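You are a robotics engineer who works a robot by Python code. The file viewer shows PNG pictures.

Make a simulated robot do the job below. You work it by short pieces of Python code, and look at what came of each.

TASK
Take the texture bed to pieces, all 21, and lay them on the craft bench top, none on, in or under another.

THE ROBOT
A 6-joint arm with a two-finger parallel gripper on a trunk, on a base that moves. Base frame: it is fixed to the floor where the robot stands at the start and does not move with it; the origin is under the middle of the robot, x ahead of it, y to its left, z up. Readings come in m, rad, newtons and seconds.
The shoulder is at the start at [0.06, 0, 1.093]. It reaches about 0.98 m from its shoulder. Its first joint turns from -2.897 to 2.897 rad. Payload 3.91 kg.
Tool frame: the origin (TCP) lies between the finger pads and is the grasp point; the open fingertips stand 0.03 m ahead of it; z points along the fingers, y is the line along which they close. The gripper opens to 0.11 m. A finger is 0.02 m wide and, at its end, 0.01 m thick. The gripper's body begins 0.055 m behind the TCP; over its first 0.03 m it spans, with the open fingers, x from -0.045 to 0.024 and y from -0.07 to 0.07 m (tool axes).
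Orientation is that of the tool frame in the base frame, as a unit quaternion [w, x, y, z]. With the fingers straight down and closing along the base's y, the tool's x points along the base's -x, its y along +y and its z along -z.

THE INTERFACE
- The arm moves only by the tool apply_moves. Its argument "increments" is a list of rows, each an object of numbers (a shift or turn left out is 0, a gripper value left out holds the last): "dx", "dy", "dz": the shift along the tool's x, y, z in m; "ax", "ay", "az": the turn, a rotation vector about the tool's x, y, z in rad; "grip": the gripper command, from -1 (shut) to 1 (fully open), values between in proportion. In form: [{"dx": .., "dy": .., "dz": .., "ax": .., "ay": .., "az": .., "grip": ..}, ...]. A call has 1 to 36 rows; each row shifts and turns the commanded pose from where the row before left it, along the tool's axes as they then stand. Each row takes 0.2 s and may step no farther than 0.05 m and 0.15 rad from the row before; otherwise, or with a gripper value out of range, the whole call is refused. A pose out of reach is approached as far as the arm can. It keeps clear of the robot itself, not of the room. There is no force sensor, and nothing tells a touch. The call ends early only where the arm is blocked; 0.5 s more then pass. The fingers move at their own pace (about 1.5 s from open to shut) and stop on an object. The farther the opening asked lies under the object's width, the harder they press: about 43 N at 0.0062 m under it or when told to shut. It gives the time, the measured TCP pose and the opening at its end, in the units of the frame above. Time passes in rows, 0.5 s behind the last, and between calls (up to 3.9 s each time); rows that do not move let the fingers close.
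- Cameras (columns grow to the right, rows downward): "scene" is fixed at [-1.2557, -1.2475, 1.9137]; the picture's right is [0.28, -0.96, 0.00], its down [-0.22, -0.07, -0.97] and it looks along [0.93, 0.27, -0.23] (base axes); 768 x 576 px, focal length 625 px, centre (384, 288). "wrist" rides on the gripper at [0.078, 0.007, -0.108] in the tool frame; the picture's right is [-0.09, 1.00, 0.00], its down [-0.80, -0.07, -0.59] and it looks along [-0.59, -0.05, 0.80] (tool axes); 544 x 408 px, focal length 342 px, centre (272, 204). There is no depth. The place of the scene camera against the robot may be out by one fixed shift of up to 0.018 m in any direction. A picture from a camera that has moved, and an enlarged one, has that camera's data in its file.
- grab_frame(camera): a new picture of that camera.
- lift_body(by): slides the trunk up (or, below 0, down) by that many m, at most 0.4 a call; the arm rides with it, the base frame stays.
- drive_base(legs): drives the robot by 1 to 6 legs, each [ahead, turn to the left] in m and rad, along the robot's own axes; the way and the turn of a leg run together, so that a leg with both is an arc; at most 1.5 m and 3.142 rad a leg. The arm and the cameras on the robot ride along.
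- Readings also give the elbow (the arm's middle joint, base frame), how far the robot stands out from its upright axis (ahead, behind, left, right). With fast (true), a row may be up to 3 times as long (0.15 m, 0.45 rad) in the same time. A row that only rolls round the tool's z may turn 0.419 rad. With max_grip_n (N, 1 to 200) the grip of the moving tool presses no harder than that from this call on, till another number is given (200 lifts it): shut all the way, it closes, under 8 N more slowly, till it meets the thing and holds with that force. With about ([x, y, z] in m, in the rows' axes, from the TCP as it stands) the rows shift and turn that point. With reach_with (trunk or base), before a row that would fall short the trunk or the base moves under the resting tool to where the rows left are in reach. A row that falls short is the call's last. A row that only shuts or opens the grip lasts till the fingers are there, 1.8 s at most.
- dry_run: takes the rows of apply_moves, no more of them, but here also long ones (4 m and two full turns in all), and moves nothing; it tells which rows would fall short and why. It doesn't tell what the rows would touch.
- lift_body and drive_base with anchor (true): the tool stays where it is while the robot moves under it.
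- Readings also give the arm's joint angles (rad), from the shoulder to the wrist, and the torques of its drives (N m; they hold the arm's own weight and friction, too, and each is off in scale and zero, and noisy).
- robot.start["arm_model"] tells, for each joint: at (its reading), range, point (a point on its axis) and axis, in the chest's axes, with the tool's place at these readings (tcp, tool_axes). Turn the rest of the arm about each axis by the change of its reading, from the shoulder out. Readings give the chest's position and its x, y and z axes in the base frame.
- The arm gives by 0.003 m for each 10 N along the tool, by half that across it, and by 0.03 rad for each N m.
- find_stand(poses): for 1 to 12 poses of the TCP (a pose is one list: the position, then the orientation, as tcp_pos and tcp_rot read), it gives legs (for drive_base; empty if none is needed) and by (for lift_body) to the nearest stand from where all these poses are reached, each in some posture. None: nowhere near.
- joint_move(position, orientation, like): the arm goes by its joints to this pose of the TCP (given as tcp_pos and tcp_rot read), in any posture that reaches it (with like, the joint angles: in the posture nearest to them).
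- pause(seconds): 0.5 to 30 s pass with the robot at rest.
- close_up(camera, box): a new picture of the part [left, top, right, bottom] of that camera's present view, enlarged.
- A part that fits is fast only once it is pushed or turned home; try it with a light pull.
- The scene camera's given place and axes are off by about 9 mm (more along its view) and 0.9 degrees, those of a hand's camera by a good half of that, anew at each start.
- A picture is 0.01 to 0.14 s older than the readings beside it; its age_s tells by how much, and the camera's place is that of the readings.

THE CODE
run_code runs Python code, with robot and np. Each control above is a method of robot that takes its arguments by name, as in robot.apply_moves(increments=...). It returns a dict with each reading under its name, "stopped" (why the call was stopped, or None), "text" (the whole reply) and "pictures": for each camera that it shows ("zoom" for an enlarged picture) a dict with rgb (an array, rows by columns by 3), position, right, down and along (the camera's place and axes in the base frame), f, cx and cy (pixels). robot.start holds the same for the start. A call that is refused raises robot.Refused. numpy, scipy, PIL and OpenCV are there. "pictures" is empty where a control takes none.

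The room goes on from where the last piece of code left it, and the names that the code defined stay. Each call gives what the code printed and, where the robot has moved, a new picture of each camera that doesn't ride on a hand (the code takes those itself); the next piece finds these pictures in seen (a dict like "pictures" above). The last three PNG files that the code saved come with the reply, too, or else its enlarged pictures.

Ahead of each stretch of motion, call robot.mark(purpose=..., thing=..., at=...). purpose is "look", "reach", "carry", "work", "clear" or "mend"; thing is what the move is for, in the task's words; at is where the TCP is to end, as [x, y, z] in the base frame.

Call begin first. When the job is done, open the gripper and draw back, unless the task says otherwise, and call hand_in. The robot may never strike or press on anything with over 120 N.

Request:
begin()

```text
The code runs in /workdir/runs/start0.
clock: 0.0
tcp_pos: [-0.0432, -0.4279, 1.2506]
tcp_rot: [0.0, 0.0, 1.0, 0.0]
grip_width: 0.11
joint angles: [1.805, 0.077, 0.0, 1.682, 0.0, 1.382, -1.805]
joint torques: [1.21, -13.22, 0.92, -8.56, 0.05, 0.16, -0.01]
elbow: [0.0432, -0.0678, 1.4873]
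trunk travel left (down, up): [-0.518, 0.092]
robot x, y, heading: [0.0005, -0.0022, -0.001]
stands out: [0.26, 0.26, 0.263, 0.497]
chest position: [0.0004, 0.0005, 1.0924]
chest axes: [[1.0, 0.0001, 0.0001], [-0.0001, 1.0, 0.0], [-0.0001, 0.0, 1.0]]
at 0 s; pictures: scene
```

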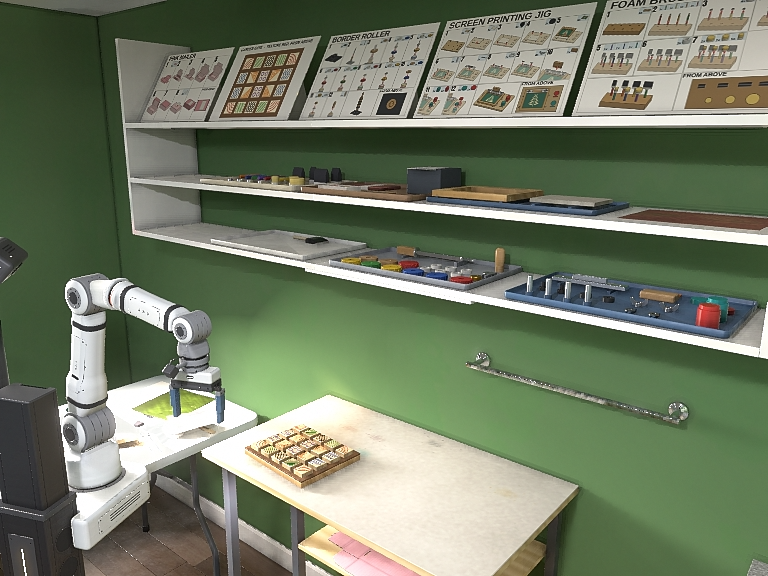

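```python
print(robot.start.keys())
print({k:v for k,v in robot.start.items() if k not in ('pictures','text')})
r=robot.close_up(camera='scene', box=[235,405,375,510])
z=r['pictures']['zoom']
print({k:v for k,v in z.items() if k!='rgb'}, z['rgb'].shape)
r=robot.close_up(camera='scene', box=[200,25,340,130])
r=robot.grab_frame(camera='wrist')
from PIL import Image
print({k:v for k,v in r['pictures']['wrist'].items() if k!='rgb'})
```

```text
dict_keys(['stopped', 'text', 'clock', 'tcp_pos', 'tcp_rot', 'grip_width', 'joint angles', 'joint torques', 'elbow', 'trunk travel left (down, up)', 'robot x, y, heading', 'stands out', 'chest position', 'chest axes', 'pictures', 'arm_model'])
{'stopped': None, 'clock': 0.0, 'tcp_pos': [-0.0432, -0.4279, 1.2506], 'tcp_rot': [0.0, 0.0, 1.0, 0.0], 'grip_width': 0.11, 'joint angles': [1.805, 0.077, 0.0, 1.682, 0.0, 1.382, -1.805], 'joint torques': [1.21, -13.22, 0.92, -8.56, 0.05, 0.16, -0.01], 'elbow': [0.0432, -0.0678, 1.4873], 'trunk travel left (down, up)': [-0.518, 0.092], 'robot x, y, heading': [0.0005, -0.0022, -0.001], 'stands out': [0.26, 0.26, 0.263, 0.497], 'chest position': [0.0004, 0.0005, 1.0924], 'chest axes': [[1.0, 0.0001, 0.0001], [-0.0001, 1.0, 0.0], [-0.0001, 0.0, 1.0]], 'arm_model': {'at': [1.80467, 0.07714, 0.0, 1.6825, 0.0, 1.38195, -1.80467], 'range': [[-2.86234, 2.86234], [-1.46608, 2.05949], [0.0, 0.0], [0.03491, 2.56563], [-2.86234, 2.86234], [-2.00713, 2.00713], [-3.00197, 3.00197]], 'point': [[0.0601, 0.0, -0.1599], [0.0601, 0.0, 0.0001], [0.058, -0.009, 0.1198], [0.0442, -0.0666, 0.396], [0.0157, -0.1867, 0.411], [-0.0416, -0.4271, 0.3637], [-0.0416, -0.4271, 0.2937]], 'axis': [[-0.0001, 0.0, -1.0], [0.9728, -0.2317, -0.0001], [0.0, 0.0, 0.0], [0.9728, -0.2317, -0.0001], [-0.2276, -0.9555, -0.1877], [0.9728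, -0.2317, -0.0001], [-0.0001, -0.0001, -1.0]], 'slides': [False, False, False, False, False, False, False], 'tcp': [-0.0416, -0.4271, 0.1587], 'tool_axes': [[-1.0, -0.0001, 0.0001], [-0.0001, 1.0, -0.0001], [-0.0001, -0.0001, -1.0]]}}
{'position': array([-1.2557, -1.2475,  1.9137]), 'right': array([ 0.2821, -0.9594,  0.    ]), 'down': array([-0.2226, -0.0655, -0.9727]), 'along': array([ 0.9332,  0.2744, -0.2321]), 'f': 3429.2, 'cx': 817.4, 'cy': -641.8, 'age_s': 0.079} (576, 768, 3)
{'position': array([-0.1195, -0.4184,  1.3599]), 'right': array([8.90e-02, 9.96e-01, 8.00e-04]), 'down': array([ 0.8005, -0.072 ,  0.595 ]), 'along': array([ 0.5927, -0.0523, -0.8037]), 'f': 341.7, 'cx': 272.0, 'cy': 204.0, 'age_s': 0.03}
at 0 s; pictures: 002_zoom.png, 003_zoom.png
```

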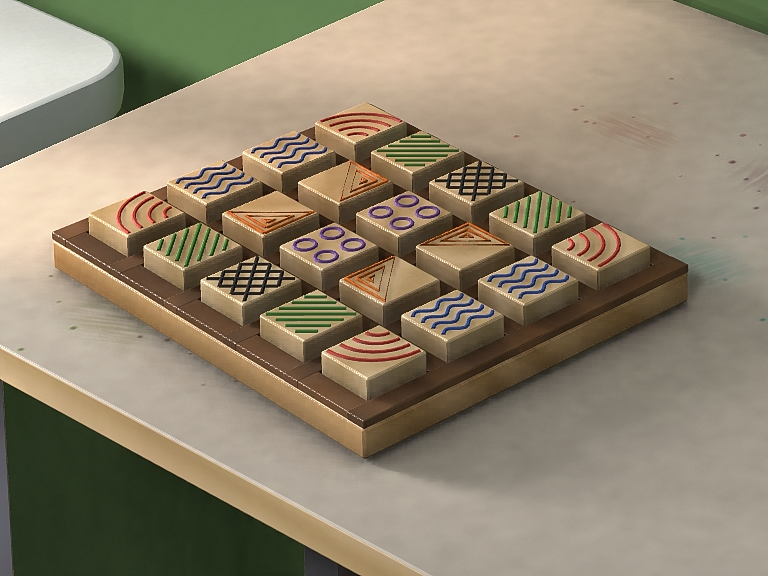

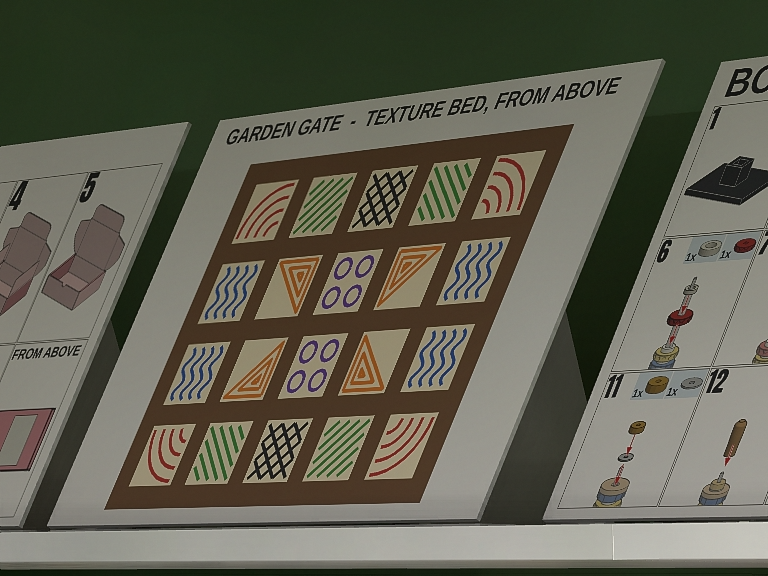

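```python
from PIL import Image
import cv2
r=robot.grab_frame(camera='wrist')
Image.fromarray(r['pictures']['wrist']['rgb']).save('w0.png')
r=robot.close_up(camera='scene', box=[180,370,600,576])
Image.fromarray(r['pictures']['zoom']['rgb']).save('z1.png')
r=robot.close_up(camera='scene', box=[240,415,368,495])
Z0=r['pictures']['zoom']
print({k:v for k,v in Z0.items() if k!='rgb'}, Z0['rgb'].shape)
Image.fromarray(r['pictures']['zoom']['rgb']).save('z2.png')
print(robot.start['pictures']['scene'].keys())
```

```text
{'position': array([-1.2557, -1.2475,  1.9137]), 'right': array([ 0.2821, -0.9594,  0.    ]), 'down': array([-0.2226, -0.0655, -0.9727]), 'along': array([ 0.9332,  0.2744, -0.2321]), 'f': 3750.7, 'cx': 864.0, 'cy': -714.0, 'age_s': 0.079} (576, 768, 3)
dict_keys(['position', 'right', 'down', 'along', 'f', 'cx', 'cy', 'age_s', 'rgb'])
at 0 s; pictures: w0.png, z1.png, z2.png
```

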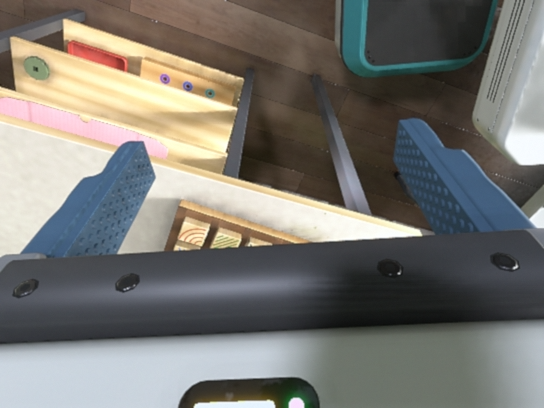

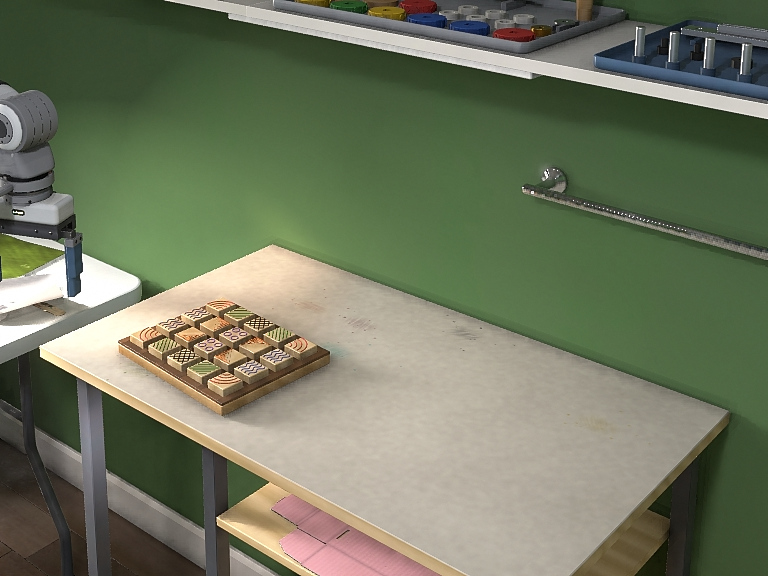

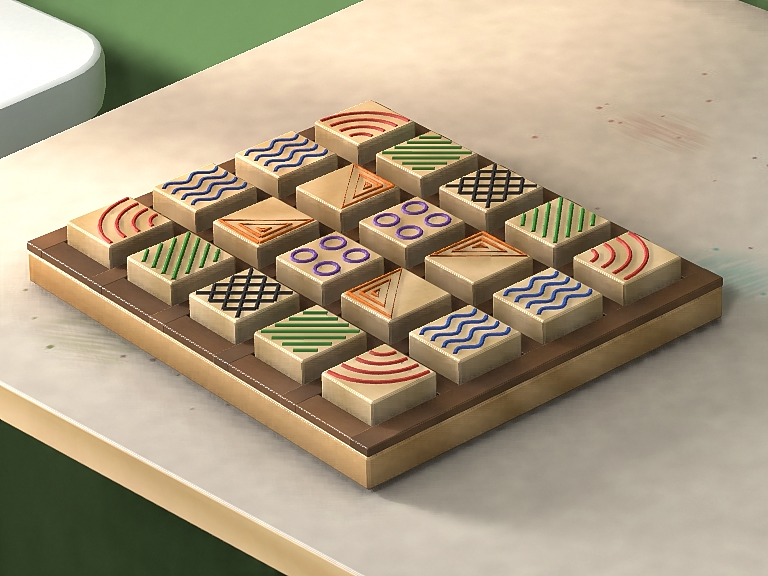

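```python
W0=robot.grab_frame(camera='wrist')['pictures']['wrist']
S0=robot.start['pictures']['scene']
def ray(P,u,v):
    d=np.array(P['along'])+np.array(P['right'])*(u-P['cx'])/P['f']+np.array(P['down'])*(v-P['cy'])/P['f']
    return np.array(P['position'],float), d/np.linalg.norm(d)
def onz(P,u,v,z):
    o,d=ray(P,u,v); return o+d*(z-o[2])/d[2]
def proj(P,X):
    X=np.asarray(X,float)-np.array(P['position']); 
    a=X@np.array(P['along'])
    return np.stack([P['cx']+P['f']*(X@np.array(P['right']))/a, P['cy']+P['f']*(X@np.array(P['down']))/a],-1)
def tri(rs):
    A=np.zeros((3,3));b=np.zeros(3)
    for o,d in rs:
        M=np.eye(3)-np.outer(d,d);A+=M;b+=M@o
    X=np.linalg.solve(A,b)
    return X,[np.linalg.norm(np.cross(X-o,d)) for o,d in rs]
print(tri([ray(W0,181,200),ray(Z0,367,453)]))
r=robot.close_up(camera='wrist', box=[150,170,330,305]); WZ=r['pictures']['zoom']
Image.fromarray(WZ['rgb']).save('wz.png')
for z in [0.7,0.75,0.8,0.85,0.9]:
    print(z,[onz(Z0,*p,z).round(3)[:2] for p in [(367,453),(27,243),(722,279)]], [onz(S0,*p,z).round(3)[:2] for p in [(201,452),(329,395),(579,487)]])
```

```text
(array([ 0.16222127, -0.58012587,  0.97842002]), [np.float64(0.0176026081089845), np.float64(0.017602608108984633)])
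0.7 [array([ 0.62 , -0.382]), array([ 0.8  , -0.055]), array([ 0.885, -0.52 ])] [array([0.717, 0.093]), array([ 1.394, -0.189]), array([ 0.873, -1.35 ])]
0.75 [array([ 0.543, -0.418]), array([ 0.715, -0.104]), array([ 0.797, -0.55 ])] [array([0.636, 0.037]), array([ 1.285, -0.233]), array([ 0.786, -1.346])]
0.8 [array([ 0.466, -0.454]), array([ 0.631, -0.154]), array([ 0.709, -0.58 ])] [array([ 0.555, -0.018]), array([ 1.176, -0.276]), array([ 0.698, -1.342])]
0.85 [array([ 0.388, -0.489]), array([ 0.546, -0.203]), array([ 0.62, -0.61])] [array([ 0.474, -0.073]), array([ 1.067, -0.32 ]), array([ 0.61 , -1.337])]
0.9 [array([ 0.311, -0.525]), array([ 0.461, -0.252]), array([ 0.532, -0.64 ])] [array([ 0.392, -0.128]), array([ 0.958, -0.363]), array([ 0.523, -1.333])]
at 0 s; pictures: wz.png
```

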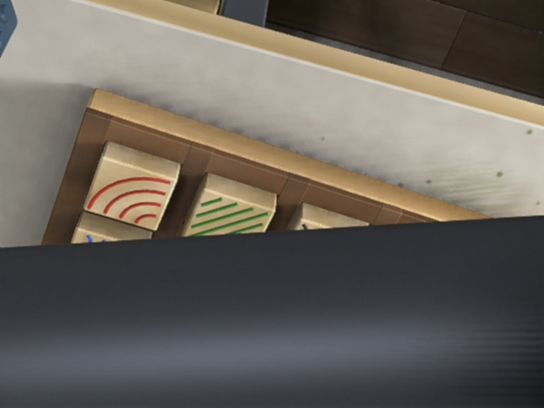

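```python
r=robot.close_up(camera='scene', box=[140,330,268,426]); G=r['pictures']['zoom']
tcp=np.array(robot.start['tcp_pos'])
for s in (-1,1):
    for dx in (-0.01,0.01):
        for w in (0.055,0.065):
            print(s,dx,w,proj(G,tcp+[dx,s*w,-0.03]).round(1), proj(W0,tcp+[dx,s*w,-0.03]).round(1))
Image.fromarray(G['rgb']).save('g.png')
r=robot.close_up(camera='wrist', box=[90,120,210,210]); 
Image.fromarray(r['pictures']['zoom']['rgb']).save('g1.png')
r=robot.close_up(camera='wrist', box=[370,100,530,240]); 
Image.fromarray(r['pictures']['zoom']['rgb']).save('g2.png')
```

```text
-1 -0.01 0.055 [473.3 643.5] [142.8 148.4]
-1 -0.01 0.065 [495.6 646.8] [121.3 150.2]
-1 0.01 0.055 [499.5 621.4] [155.7 185.2]
-1 0.01 0.065 [521.6 624.6] [135.7 186.7]
1 -0.01 0.055 [233. 608.] [389.3 128.1]
1 -0.01 0.065 [211.6 604.8] [412.7 126.1]
1 0.01 0.055 [261.6 586.8] [384.4 167.7]
1 0.01 0.065 [240.5 583.7] [406. 166.]
at 0 s; pictures: g.png, g1.png, g2.png
```

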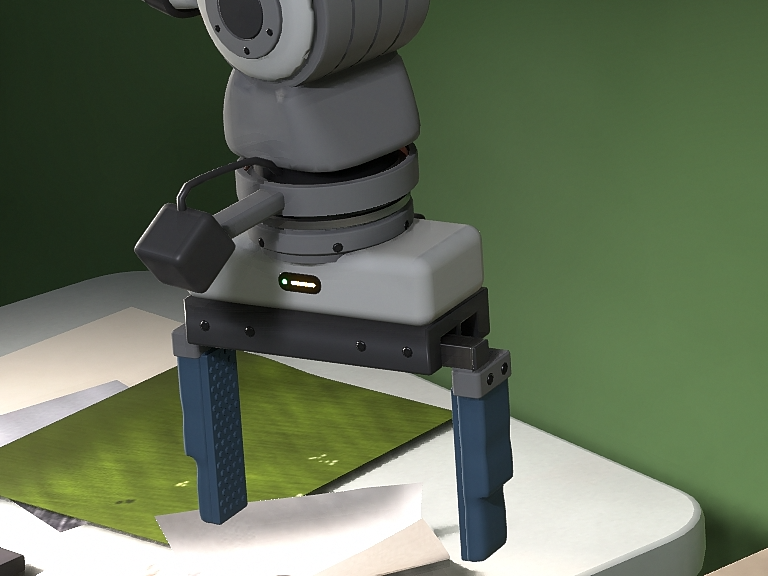

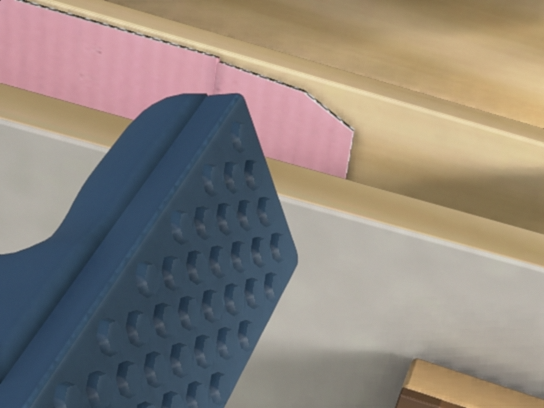

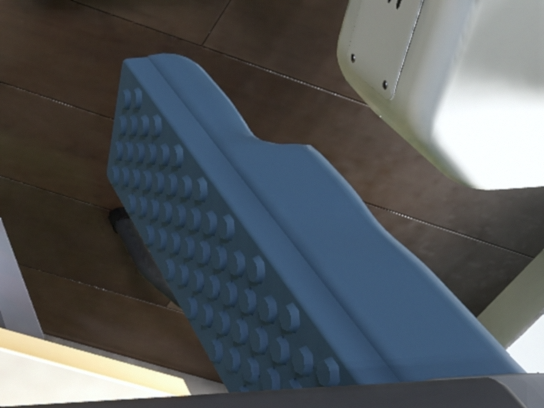

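```python
from scipy.spatial.transform import Rotation as Rot
from scipy.optimize import least_squares
def q2R(q): return Rot.from_quat([q[1],q[2],q[3],q[0]]).as_matrix()
def R2q(R):
    q=Rot.from_matrix(R).as_quat(); return [q[3],q[0],q[1],q[2]]
def adj(P,dp,dr):
    # dp, dr in camera axes
    Rc=np.array([P['right'],P['down'],P['along']]).T
    U,_,Vt=np.linalg.svd(Rc);Rc=U@Vt
    R2=Rc@Rot.from_rotvec(dr).as_matrix()
    Q=dict(P);Q['position']=np.array(P['position'])+Rc@np.array(dp);Q['right'],Q['down'],Q['along']=R2.T
    return Q
r=robot.close_up(camera='wrist', box=[90,120,210,210]); G1=r['pictures']['zoom']
r=robot.close_up(camera='wrist', box=[370,100,490,190]); G2=r['pictures']['zoom']
Image.fromarray(G2['rgb']).save('g2.png')
Zc=adj(Z0,[0,0,0],[-14/625*0.85,0,0]); Gc=adj(G,[0,0,0],[-14/625*0.85,0,0]); Sc=adj(S0,[0,0,0],[-14/625*0.85,0,0])
print(proj(Gc,tcp+[-0.01,0.055,-0.03]))
print(tri([ray(WZ,87,108),ray(Zc,367,453)]))
for z in [0.85,0.9,0.93,0.95]:
    print(z,[onz(Zc,*p,z+0.02).round(3)[:2] for p in [(367,453),(27,243),(722,279)]], [onz(Sc,*p,z).round(3)[:2] for p in [(201,452),(329,395),(579,487)]])
    print('   w',onz(WZ,87,108,z+.02).round(3), [onz(W0,*p,z).round(3)[:2] for p in [(0,121),(420,236)]])
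```

```text
[238.11065403 533.08692222]
(array([ 0.17489788, -0.58516083,  0.94746522]), [np.float64(0.0003570681641655331), np.float64(0.0003570681641654428)])
0.85 [array([ 0.289, -0.532]), array([ 0.432, -0.263]), array([ 0.504, -0.649])] [array([ 0.395, -0.119]), array([ 0.949, -0.365]), array([ 0.534, -1.34 ])]
   w [ 0.231 -0.617  0.87 ] [array([ 0.056, -0.863]), array([ 0.362, -0.164])]
0.9 [array([ 0.215, -0.566]), array([ 0.351, -0.311]), array([ 0.42 , -0.678])] [array([ 0.318, -0.172]), array([ 0.845, -0.406]), array([ 0.45 , -1.336])]
   w [ 0.195 -0.597  0.92 ] [array([ 0.039, -0.82 ]), array([ 0.315, -0.189])]
0.93 [array([ 0.171, -0.587]), array([ 0.302, -0.339]), array([ 0.369, -0.695])] [array([ 0.271, -0.204]), array([ 0.783, -0.431]), array([ 0.4  , -1.333])]
   w [ 0.173 -0.584  0.95 ] [array([ 0.029, -0.793]), array([ 0.287, -0.204])]
0.95 [array([ 0.141, -0.601]), array([ 0.27 , -0.358]), array([ 0.335, -0.706])] [array([ 0.24 , -0.225]), array([ 0.742, -0.448]), array([ 0.366, -1.331])]
   w [ 0.159 -0.576  0.97 ] [array([ 0.022, -0.776]), array([ 0.268, -0.214])]
at 0 s; pictures: g2.png
```

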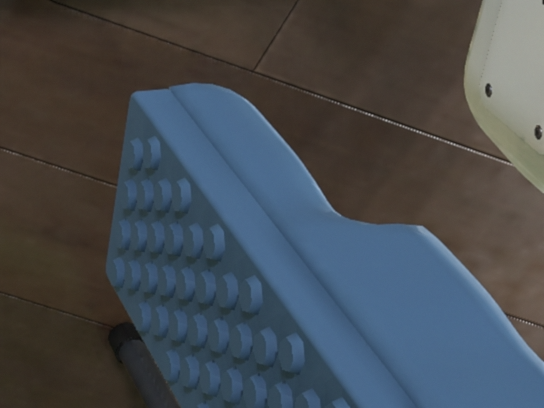

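```python
T={'nr':[(321,372),(371,401),(436,373),(385,346)],'nl':[(66,222),(106,244),(171,217),(130,195)],'fr':[(573,256),(624,281),(681,258),(630,233)],'fl':[(315,122),(358,141),(415,120),(372,100)]}
zt=0.958
C={}
for k,ps in T.items():
    X=np.array([onz(Zc,*p,zt) for p in ps]); C[k]=X.mean(0)
    print(k,C[k].round(4),[round(np.linalg.norm(X[i]-X[(i+1)%4]),4) for i in range(4)])
for a,b,n in [('nr','nl',4),('fr','fl',4),('nr','fr',3),('nl','fl',3)]:
    d=C[b]-C[a];print(a,b,np.linalg.norm(d)/n,np.degrees(np.arctan2(d[1],d[0])))
def height(P,top,bot,ztop):
    X=onz(P,*top,ztop); zs=np.linspace(ztop-0.06,ztop,601); p=proj(P,np.c_[np.tile(X[:2],(601,1)),zs]); return ztop-zs[np.argmin(np.abs(p[:,1]-bot[1]))]
print(height(Zc,(371,401),(372,425),zt), height(Zc,(367,448),(368,489),0.947))
r=robot.close_up(camera='scene', box=[283,460,331,496]); Image.fromarray(r['pictures']['zoom']['rgb']).save('z3.png')
r=robot.close_up(camera='scene', box=[240,430,304,478]); Image.fromarray(r['pictures']['zoom']['rgb']).save('z4.png')
```

```text
nr [ 0.2246 -0.5693  0.958 ] [np.float64(0.0376), np.float64(0.0375), np.float64(0.037), np.float64(0.0366)]
nl [ 0.3251 -0.3797  0.958 ] [np.float64(0.034), np.float64(0.0399), np.float64(0.0349), np.float64(0.04)]
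fr [ 0.3629 -0.646   0.958 ] [np.float64(0.0372), np.float64(0.0359), np.float64(0.0376), np.float64(0.0363)]
fl [ 0.4625 -0.4579  0.958 ] [np.float64(0.0344), np.float64(0.0371), np.float64(0.0356), np.float64(0.0382)]
nr nl 0.0536343388957397 62.08808481856319
fr fl 0.05320721373294097 62.090360169761496
nr fr 0.05269779207725888 -29.000961046577522
nl fl 0.05270887554039128 -29.619979576878134
0.012700000000000045 0.021599999999999953
at 0 s; pictures: z3.png, z4.png
```

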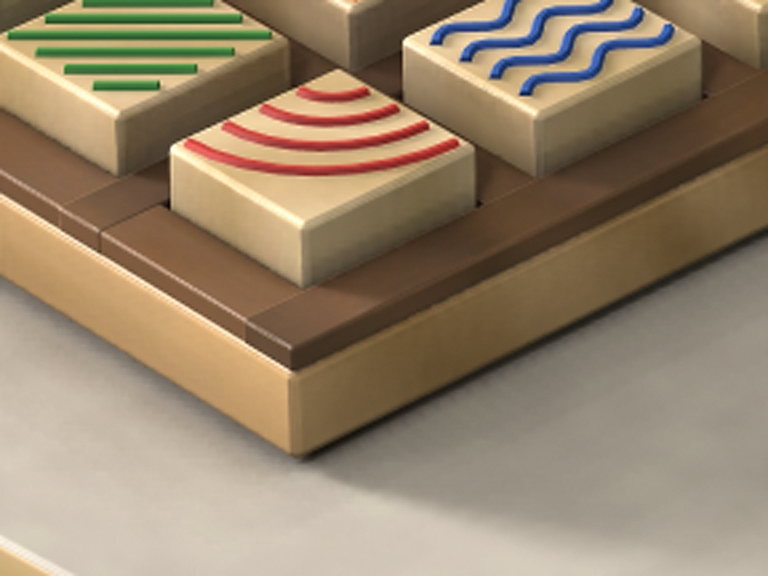

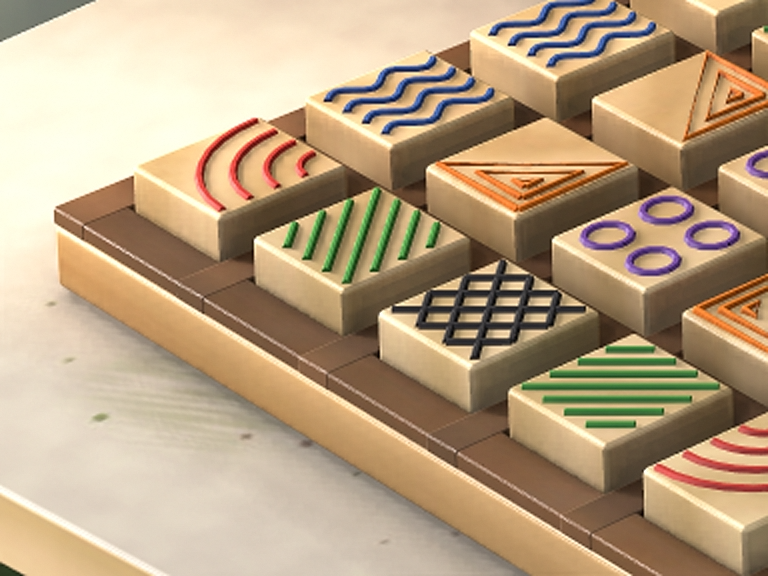

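```python
zb=0.925
O=onz(Sc,201,452,zb); FL=onz(Sc,329,395,zb); FR=onz(Sc,579,487,zb)
sdir=(FR-FL)/np.linalg.norm(FR-FL); udir=np.array([-sdir[1],sdir[0],0])
print(O,FL,FR,sdir,udir,(FL-O)@udir)
def us(X): return np.array([(X-O)@udir,(X-O)@sdir,X[2]]).round(3)
def onu(P,u,v,uu):
    o,d=ray(P,u,v); return o+d*(uu-(o-O)@udir)/(d@udir)
for uu in (0.58,0.62):
    B=onu(Sc,200,222,uu); print('shelf back',us(B),'front',us(onz(Sc,133,232,B[2])),us(onz(Sc,470,297,B[2])),us(onz(Sc,760,348,B[2])), 'rail',us(onu(Sc,480,365,uu-0.05)))
for k in C: print(k,us(C[k]))
def Rtool(yaw): return Rot.from_rotvec([0,0,yaw]).as_matrix()@np.diag([-1.,1,-1])
yaw=np.radians(-28); q=R2q(Rtool(yaw))
poses=[list(C[k][:2])+[0.978]+q for k in C]+[list((O+udir*u+sdir*s)[:2])+[0.96]+q for u in (0.08,0.26) for s in (0.47,0.71)]
poses=[[float(a) for a in p] for p in poses]
print(robot.find_stand(poses=poses[:4])['text'])
print(robot.find_stand(poses=poses)['text'])
```

```text
[ 0.27894108 -0.19830097  0.925     ] [ 0.79367508 -0.42708092  0.925     ] [ 0.40814259 -1.33365391  0.925     ] [-3.91346088e-01 -9.20243576e-01 -1.12696454e-16] [ 0.92024358 -0.39134609  0.        ] 0.5632127908724993
shelf back [ 0.58  -0.771  1.51 ] front [ 0.255 -0.748  1.51 ] [0.269 0.794 1.51 ] [0.304 1.408 1.51 ] rail [0.53  0.678 1.224]
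shelf back [ 0.62 -0.83  1.5 ] front [ 0.287 -0.806  1.5  ] [0.301 0.774 1.5  ] [0.337 1.404 1.5  ] rail [0.57  0.654 1.206]
nr [0.095 0.363 0.958]
nl [0.113 0.149 0.958]
fr [0.252 0.379 0.958]
fl [0.271 0.167 0.958]
legs: [[0.0, -1.571], [0.15, 0.0], [0.0, 1.571]]
by: 0.0
legs: [[0.0, 1.374], [-0.3824, 0.0], [0.0, -1.374]]
by: 0.0
at 0 s; pictures: scene
```

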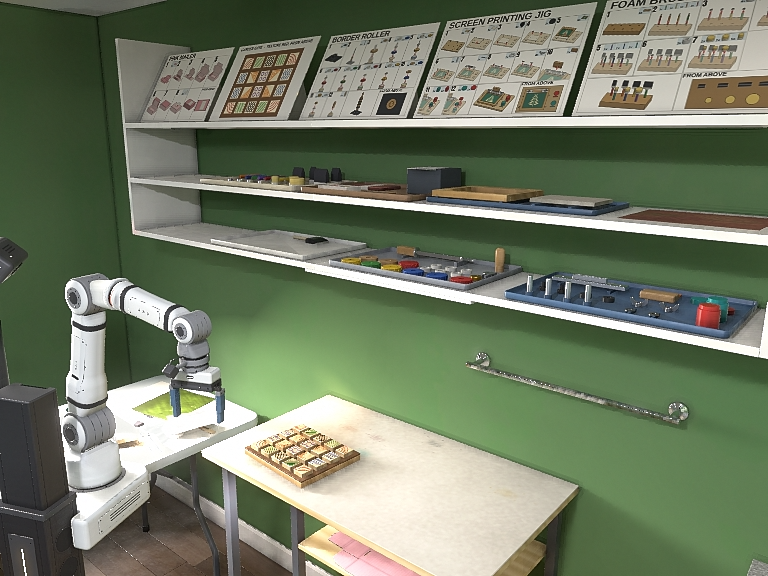

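```python
R0=q2R(robot.start['tcp_rot'])
for dist in (0.60,0.64,0.67,0.70,0.73,0.76):
  for z in (0.955,1.04):
    tgt=np.array([0.06,-dist,z]); d=R0.T@(tgt-tcp)
    t=robot.dry_run(increments=[dict(dx=float(d[0]),dy=float(d[1]),dz=float(d[2]))])
    print(dist,z,t['text'][:300].replace('\n',' | '))
```

```text
0.6 0.955 every row is in reach
0.6 1.04 every row is in reach
0.64 0.955 every row is in reach
0.64 1.04 every row is in reach
0.67 0.955 every row is in reach
0.67 1.04 every row is in reach
0.7 0.955 every row is in reach
0.7 1.04 every row is in reach
0.73 0.955 every row is in reach
0.73 1.04 every row is in reach
0.76 0.955 every row is in reach
0.76 1.04 every row is in reach
at 0 s; pictures: scene
```

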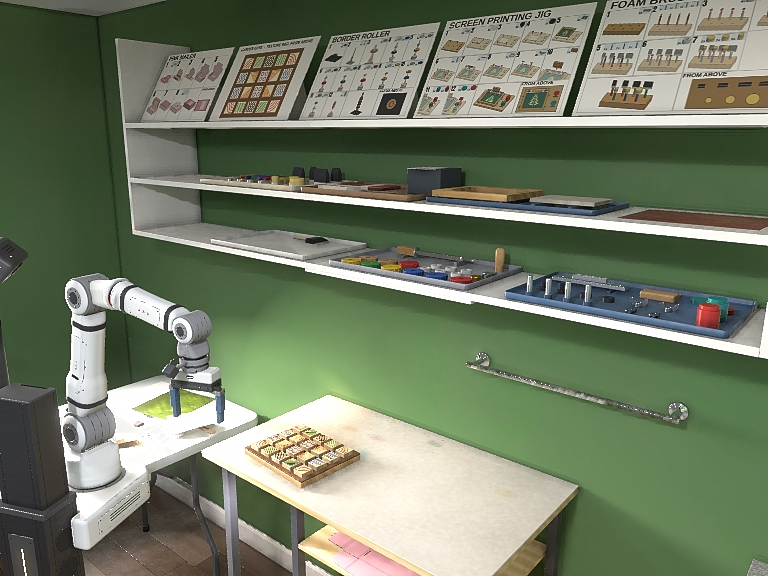

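```python
START=robot.start
robot.mark(purpose='reach', thing='texture bed tiles', at=[0.159,-0.714,1.25])
r=robot.drive_base(legs=[[0.0,1.165],[-0.55,0.0]])
print(r['text'])
last=r
W1=robot.grab_frame(camera='wrist')['pictures']['wrist']; Image.fromarray(W1['rgb']).save('w1.png')
```

```text
clock: 7.3
tcp_pos: [0.1511, -0.7026, 1.2511]
tcp_rot: [0.0, -0.548, 0.837, 0.001]
grip_width: 0.11
joint angles: [1.805, 0.079, 0.0, 1.681, 0.002, 1.382, -1.806]
joint torques: [1.01, -13.33, 0.89, -8.61, -0.01, 0.16, 0.04]
elbow: [-0.143, -0.4798, 1.4896]
trunk travel left (down, up): [-0.518, 0.092]
robot x, y, heading: [-0.2235, -0.4949, 1.156]
stands out: [0.26, 0.26, 0.263, 0.497]
chest position: [-0.2234, -0.4938, 1.0926]
chest axes: [[0.4011, 0.916, -0.0003], [-0.916, 0.4011, 0.0], [0.0001, 0.0003, 1.0]]
at 7 s; pictures: scene, w1.png
```

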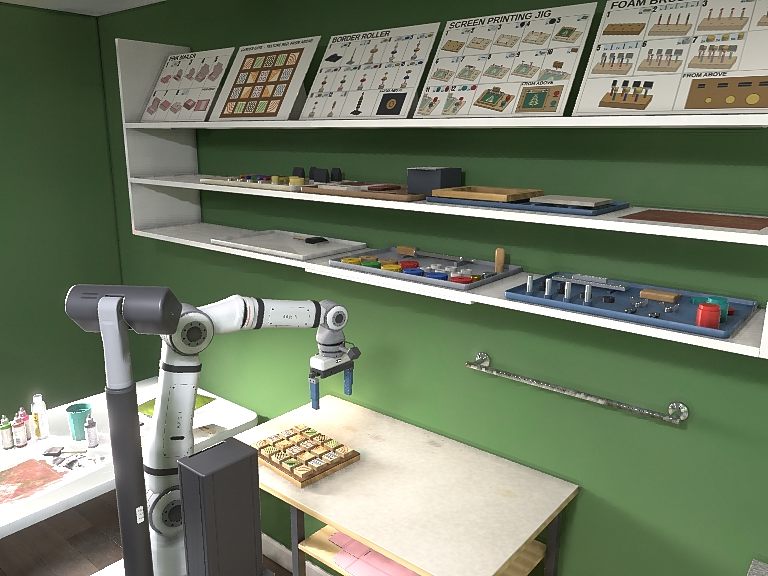

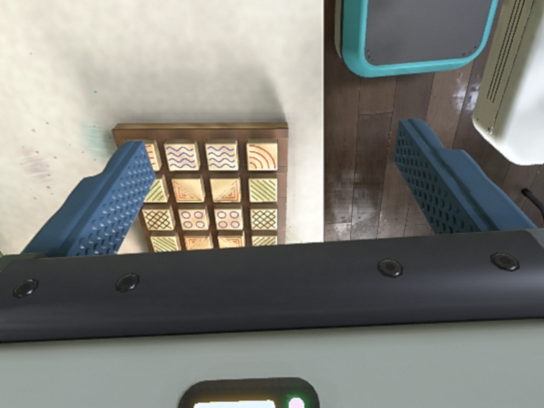

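```python
print(last['tcp_pos'],last['tcp_rot'])
r=robot.close_up(camera='wrist', box=[105,115,295,257]); WZ1=r['pictures']['zoom']; print(r.keys()); print(r['text'])
Image.fromarray(WZ1['rgb']).resize((1088,816),Image.BICUBIC).save('a.png')
r=robot.close_up(camera='scene', box=[270,330,398,426]); G_1=r['pictures']['zoom']
Image.fromarray(G_1['rgb']).save('b.png')
r=robot.close_up(camera='wrist', box=[200,120,291,188]); WZ1b=r['pictures']['zoom']
Image.fromarray(WZ1b['rgb']).resize((1088,816),Image.BICUBIC).save('c.png')
for P in (W0,W1,WZ1): print({k:v for k,v in P.items() if k!='rgb'})
```

```text
[0.1511, -0.7026, 1.2511] [0.0, -0.548, 0.837, 0.001]
dict_keys(['stopped', 'text', '2.86 times; it has an f, cx and cy of its own', 'pictures'])
2.86 times; it has an f, cx and cy of its own
{'position': array([-0.1195, -0.4184,  1.3599]), 'right': array([8.90e-02, 9.96e-01, 8.00e-04]), 'down': array([ 0.8005, -0.072 ,  0.595 ]), 'along': array([ 0.5927, -0.0523, -0.8037]), 'f': 341.7, 'cx': 272.0, 'cy': 204.0, 'age_s': 0.03}
{'position': array([ 0.115 , -0.7701,  1.3579]), 'right': array([-0.8772,  0.4802,  0.0011]), 'down': array([0.3867, 0.7049, 0.5946]), 'along': array([ 0.2848,  0.522 , -0.804 ]), 'f': 341.7, 'cx': 272.0, 'cy': 204.0, 'age_s': 0.036}
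{'position': array([ 0.115 , -0.7701,  1.3579]), 'right': array([-0.8772,  0.4802,  0.0011]), 'down': array([0.3867, 0.7049, 0.5946]), 'along': array([ 0.2848,  0.522 , -0.804 ]), 'f': 978.5, 'cx': 478.1, 'cy': 255.5, 'age_s': 0.036}
at 7 s; pictures: a.png, b.png, c.png
```

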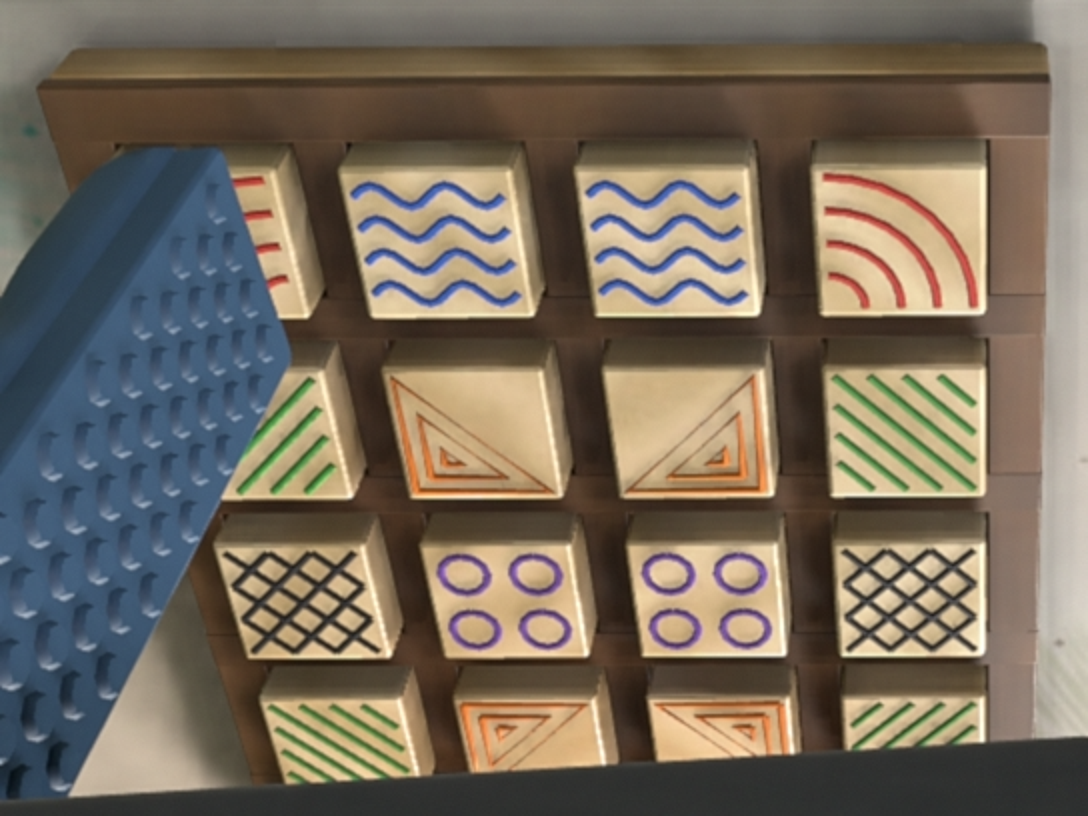

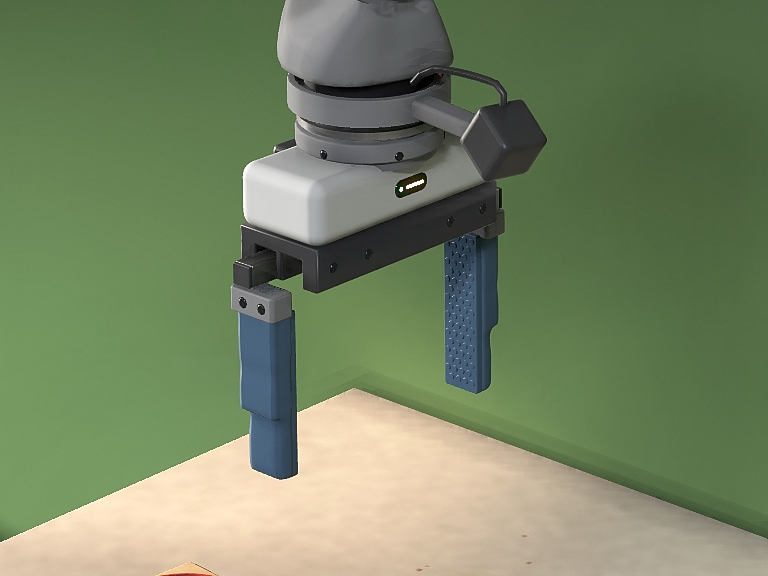

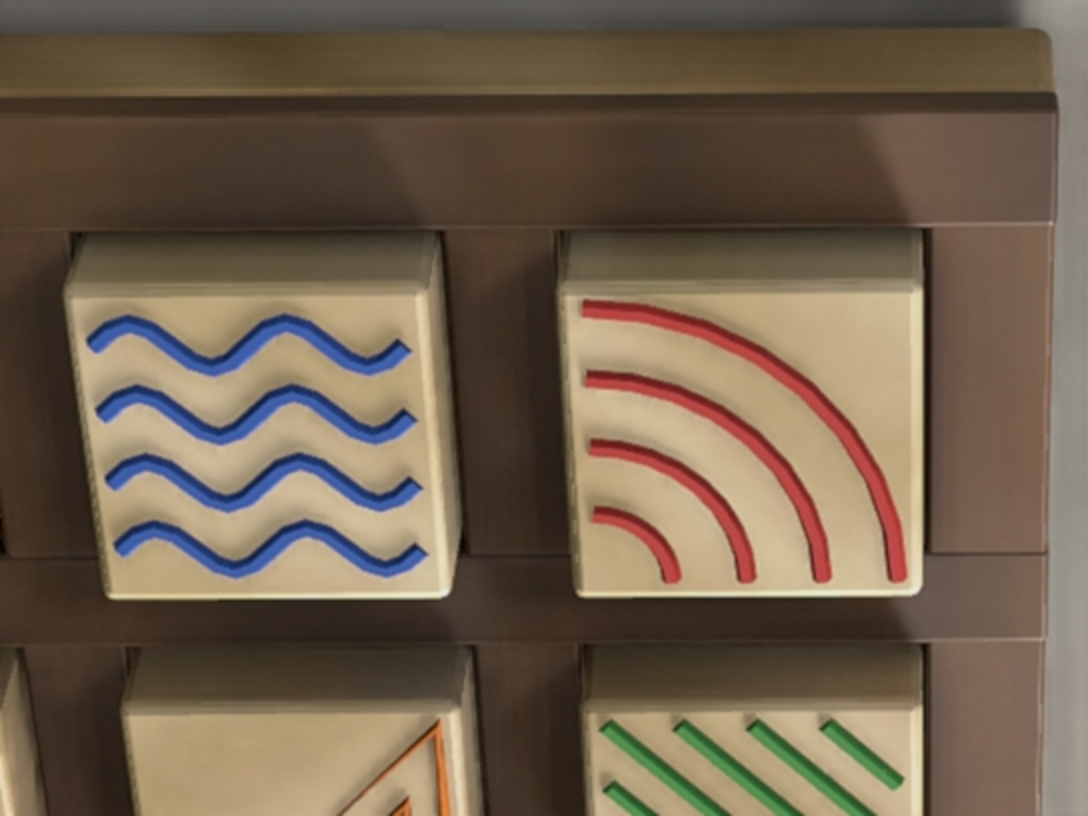

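```python
Rtc_nom=None
def camR(P):
    Rc=np.array([P['right'],P['down'],P['along']]).T; U,_,Vt=np.linalg.svd(Rc); return U@Vt
# nominal wrist camera in the tool
Rtc_nom=q2R(START['tcp_rot']).T@camR(W0)
R1=q2R(np.array(last['tcp_rot'])/np.linalg.norm(last['tcp_rot']))
print(Rtc_nom.T.round(4)); print((R1.T@camR(W1)).T.round(4))
print(q2R(START['tcp_rot']).T@(W0['position']-np.array(START['tcp_pos'])), R1.T@(W1['position']-np.array(last['tcp_pos'])))
ptc_nom=np.array([0.078,0.007,-0.108])
def wcam(P,pos,R,wc):
    Q=dict(P); Rc=R@Rtc_nom@Rot.from_rotvec(wc[3:6]).as_matrix()
    Q['position']=np.array(pos)+R@(ptc_nom+wc[:3]); Q['right'],Q['down'],Q['along']=Rc.T; return Q
def tilec(b,i,j):
    # b: x,y,yaw(u dir),ztop,pu,ps,w ; i along -s (0 = right end), j along u (0 = near)
    u=np.array([np.cos(b[2]),np.sin(b[2]),0]); v=np.array([-u[1],u[0],0])
    return np.array([b[0],b[1],b[3]])+u*j*b[4]+v*i*b[5],u,v
def corner(b,i,j,su,sv):
    c,u,v=tilec(b,i,j); return c+(u*su+v*sv)*b[6]/2
pose0=(np.array(START['tcp_pos']),q2R(START['tcp_rot'])); pose1=(np.array(last['tcp_pos']),R1)
obsW1={(0,0):[(813,168),(987,166),(987,314),(819,315)],(0,1):[(574,170),(749,168),(760,316),(593,317)],(0,2):[(339,171),(513,170),(535,317),(368,318)],(2,0):[(836,543),(986,541),(986,656),(841,657)],(2,3):[(215,545),(365,544),(393,657),(248,658)]}
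cw=[(1,-1),(-1,-1),(-1,1),(1,1)]
obsS={(0,0):T['nr'],(4,0):T['nl'],(0,3):T['fr'],(4,3):T['fl']}
cs=[(-1,1),(-1,-1),(1,-1),(1,1)]
obsW0={(0,0):[(102,156),(178,176),(156,230),(83,209)]}
c0=[(-1,-1),(-1,1),(1,1),(1,-1)]
fG=[((.01,.055),(219,524)),((-.01,.055),(246,505)),((.01,-.055),(461,560)),((.01,-.065),(480,562)),((-.01,-.065),(506,541))]
fG1=[((-.01,.065),(251,469)),((.01,.065),(281,480)),((.01,.055),(298,475)),((-.01,-.055),(445,383)),((.01,-.055),(478,394)),((.01,-.065),(491,387))]
fW=[(G1,(.01,-.055),(243,93)),(G1,(-.01,-.055),(299,262)),(G2,(.01,.055),(132,91)),(G2,(-.01,.055),(106,272))]
def res(x,verbose=False):
    wc,sc,b=x[:6],x[6:12],x[12:19]; d0,d1=x[19:22],x[22:25]
    out={}
    p0=pose0[0]+d0;p1=pose1[0]+d1
    Q=wcam(WZ1,p1,pose1[1],wc)
    out['w1']=np.concatenate([(proj(Q,corner(b,*k,*s))-np.array(p)/2)/1.0 for k,ps in obsW1.items() for s,p in zip(cw,ps)])
    Q=wcam(WZ,p0,pose0[1],wc)
    out['w0']=np.concatenate([(proj(Q,corner(b,*k,*s))-np.array(p))/1.5 for k,ps in obsW0.items() for s,p in zip(c0,ps)])
    Q=adj(Z0,sc[:3],sc[3:])
    out['s']=np.concatenate([(proj(Q,corner(b,*k,*s))-np.array(p))/2 for k,ps in obsS.items() for s,p in zip(cs,ps)])
    Q=adj(G,sc[:3],sc[3:]); out['g0']=np.concatenate([(proj(Q,p0+pose0[1]@np.array([*f,.03]))-np.array(p))/2 for f,p in fG])
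    Q=adj(G_1,sc[:3],sc[3:]); out['g1']=np.concatenate([(proj(Q,p1+pose1[1]@np.array([*f,.03]))-np.array(p))/2 for f,p in fG1])
    out['fw']=np.concatenate([(proj(wcam(P,np.zeros(3),np.eye(3),wc),np.array([*f,.03]))-np.array(p))/4 for P,f,p in fW])
    out['pr']=np.r_[wc[:3]/0.005,wc[3:]/0.009,sc[:3]/0.015,sc[3:]/0.016,d0/0.001,d1/0.001]
    if verbose:
        for k,v in out.items(): print(k,v.round(1))
    return np.concatenate(list(out.values()))
x0=np.r_[np.zeros(12),0.2246,-0.569,np.radians(-28.5),0.958,0.053,0.053,0.038,np.zeros(6)]
sol=least_squares(res,x0,x_scale=0.001,loss='soft_l1')
X=sol.x; res(X,True)
sd=np.sqrt(np.diag(np.linalg.inv(sol.jac.T@sol.jac)))
np.set_printoptions(suppress=True,linewidth=160)
print('wc',X[:6].round(4),sd[:6].round(4));print('sc',X[6:12].round(4));print('bed',X[12:19].round(4),sd[12:19].round(4),np.degrees(X[14]))
```

```text
[[-8.900e-02  9.960e-01 -8.000e-04]
 [-8.005e-01 -7.200e-02 -5.950e-01]
 [-5.927e-01 -5.230e-02  8.037e-01]]
[[-8.940e-02  9.960e-01  7.000e-04]
 [-8.014e-01 -7.150e-02 -5.939e-01]
 [-5.914e-01 -5.360e-02  8.046e-01]]
[ 0.0763  0.0095 -0.1093] [ 0.07618722  0.00627189 -0.10687315]
w1 [-0.  -0.5 -0.4 -0.1 -0.5  0.4  1.3  0.3  0.8 -0.8 -0.2 -0.3  0.2  0.
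  1.6  0.  -0.3 -0.5 -0.9 -0.6  0.   0.2  1.5  0.2 -0.7 -0.3 -0.1  0.3
 -0.2 -0.2  0.1 -0.3 -0.4  0.3 -0.1  0.4 -0.4  0.7  0.2  0.6]
w0 [ 0.3 -0.1 -0.5  2.   0.  -0.2  0.6 -0.5]
s [-0.4 -0.   0.   0.7 -0.3 -0.5 -0.3 -1.7  0.1 -1.   1.8  1.   0.8  1.6
 -0.5 -0.1 -0.1  0.3 -0.   1.2  0.  -0.7 -0.2 -1.3 -0.3 -0.5  0.3  1.6
  0.1  0.5 -0.6 -0.8]
g0 [-0.1  0.1  0.8 -0.6 -1.7 -0.1 -0.1  0.5 -0.   0.4]
g1 [-0.9 -0.4  0.6  0.8  0.7 -0.6 -0.1 -0.3 -0.2  0.1  1.   0.2]
fw [-0.2 -0.7  0.8  0.6 -0.1 -0.4 -0.4  1.3]
pr [-1.1  0.1  0.4 -0.9 -0.3 -0.5  0.3  1.3 -0.4 -0.4  0.1 -0.4  0.9  0.1
  0.2 -0.9 -0.1 -0.2]
wc [-0.0056  0.0004  0.0019 -0.0084 -0.0023 -0.0048] [0.0006 0.0005 0.0006 0.0029 0.0026 0.0031]
sc [ 0.005   0.0197 -0.0054 -0.006   0.001  -0.0061]
bed [ 0.2331 -0.5764 -0.4899  0.958   0.0536  0.0537  0.0391] [0.0013 0.001  0.0036 0.002  0.0002 0.0002 0.0002] -28.070686330645657
at 7 s; pictures: none, as the robot has not moved
```

```python
def gcmd(w): return float(2*w/0.11-1)
CP=pose1[0]+X[22:25]; CR=Rtool(np.radians(66.4))
LOG=[]
def timed(pts,vmax=0.23,acc=0.35,v0=0.02,v1=0.012):
    pts=np.array(pts); ds=np.linalg.norm(np.diff(pts,axis=0),axis=1); keep=np.r_[True,ds>1e-9]; pts=pts[keep]
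    s=np.r_[0,np.cumsum(np.linalg.norm(np.diff(pts,axis=0),axis=1))]; L=s[-1]
    ss=np.linspace(0,L,800); v=np.minimum(vmax,np.minimum(np.sqrt(v0**2+2*acc*ss),np.sqrt(v1**2+2*acc*0.7*(L-ss))))
    t=np.r_[0,np.cumsum(np.diff(ss)/(0.5*(v[1:]+v[:-1])))]
    n=max(1,int(np.ceil(t[-1]/0.2))); sk=np.interp(np.arange(1,n+1)*t[-1]/n,t,ss)
    return np.stack([np.interp(sk,s,pts[:,k]) for k in range(3)],1), sk/L
def rows_for(P,fr=None,Rend=None,grip=None):
    rows=[];p=CP.copy();R=CR.copy()
    rv=np.zeros(3) if Rend is None else Rot.from_matrix(CR.T@Rend).as_rotvec()
    for k,q in enumerate(P):
        Rn=CR@Rot.from_rotvec(rv*(fr[k] if fr is not None else 1)).as_matrix()
        d=R.T@(q-p); a=Rot.from_matrix(R.T@Rn).as_rotvec()
        row=dict(dx=float(d[0]),dy=float(d[1]),dz=float(d[2]),ax=float(a[0]),ay=float(a[1]),az=float(a[2]))
        if grip is not None: row['grip']=grip
        rows.append(row);p=q;R=Rn
    return rows,p,R
def run(rows,p,R,**kw):
    global CP,CR,last
    r=robot.apply_moves(increments=rows,**kw); last=r
    CP,CR=np.array(p),R
    LOG.append((CP.copy(),CR.copy(),{k:v for k,v in r.items() if k not in('pictures','text')}))
    if r['stopped']: print('STOPPED',r['text']); raise RuntimeError('stopped')
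    return r
def report(r):
    Rm=q2R(np.array(r['tcp_rot'])/np.linalg.norm(r['tcp_rot']))
    print('t',r['clock'],'meas-cmd mm',((np.array(r['tcp_pos'])-CP)*1000).round(1),'rot mrad',(Rot.from_matrix(CR.T@Rm).as_rotvec()*1000).round(1),'grip',r['grip_width'],'chest z',r['chest position'][2])
bed=X[12:19].copy(); WC=X[:6].copy(); SC=X[6:12].copy()
RG=Rtool(bed[2]+np.pi/2)
OPEN=0.0436
c,u,v=tilec(bed,0,0)
tgt=c+[0,0,0.03+0.03]
robot.mark(purpose='reach',thing='texture bed tile 1 (red arcs)',at=[float(a) for a in c+[0,0,0.02]])
t=np.linspace(0,1,100)[:,None]; a0=CP; a1=tgt+[0,0,0.09]
P,fr=timed((1-t)**2*a0+2*t*(1-t)*a1+t**2*tgt)
rows,p,R=rows_for(P,fr,RG,gcmd(OPEN)); print(len(rows))
r=run(rows,p,R); report(r); print(r['text']); print(r['pictures'].keys())
W2=robot.grab_frame(camera='wrist')['pictures']['wrist']; Image.fromarray(W2['rgb']).save('w2.png')
pose2=(CP.copy(),CR.copy())
WZ2=robot.close_up(camera='wrist', box=[160,40,400,220])['pictures']['zoom']
Image.fromarray(WZ2['rgb']).resize((1088,816),Image.BICUBIC).save('a.png')
G_2=robot.close_up(camera='scene', box=[240,400,368,496])['pictures']['zoom']; Image.fromarray(G_2['rgb']).save('b.png')
```

```text
10
t 9.7 meas-cmd mm [ 0.1  0.  -0.9] rot mrad [-3.1 -6.5 -1.3] grip 0.0432 chest z 1.0926
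clock: 9.7
tcp_pos: [0.2332, -0.5764, 1.0171]
tcp_rot: [0.002, -0.515, 0.857, 0.003]
grip_width: 0.0432
joint angles: [1.47, 0.333, 0.0, 2.025, 0.009, 0.784, -1.4]
joint torques: [1.23, -16.33, 1.0, -6.62, 0.11, 0.06, -0.03]
elbow: [-0.0383, -0.4904, 1.4575]
joints allow a turn about the tool's z of: [4.363, -1.571]
trunk travel left (down, up): [-0.518, 0.092]
robot x, y, heading: [-0.2235, -0.4949, 1.155]
stands out: [0.26, 0.26, 0.263, 0.51]
chest position: [-0.2235, -0.494, 1.0926]
chest axes: [[0.4012, 0.916, 0.0001], [-0.916, 0.4012, 0.0], [0.0, -0.0001, 1.0]]
dict_keys([])
at 10 s; pictures: scene, w2.png, a.png, b.png
```

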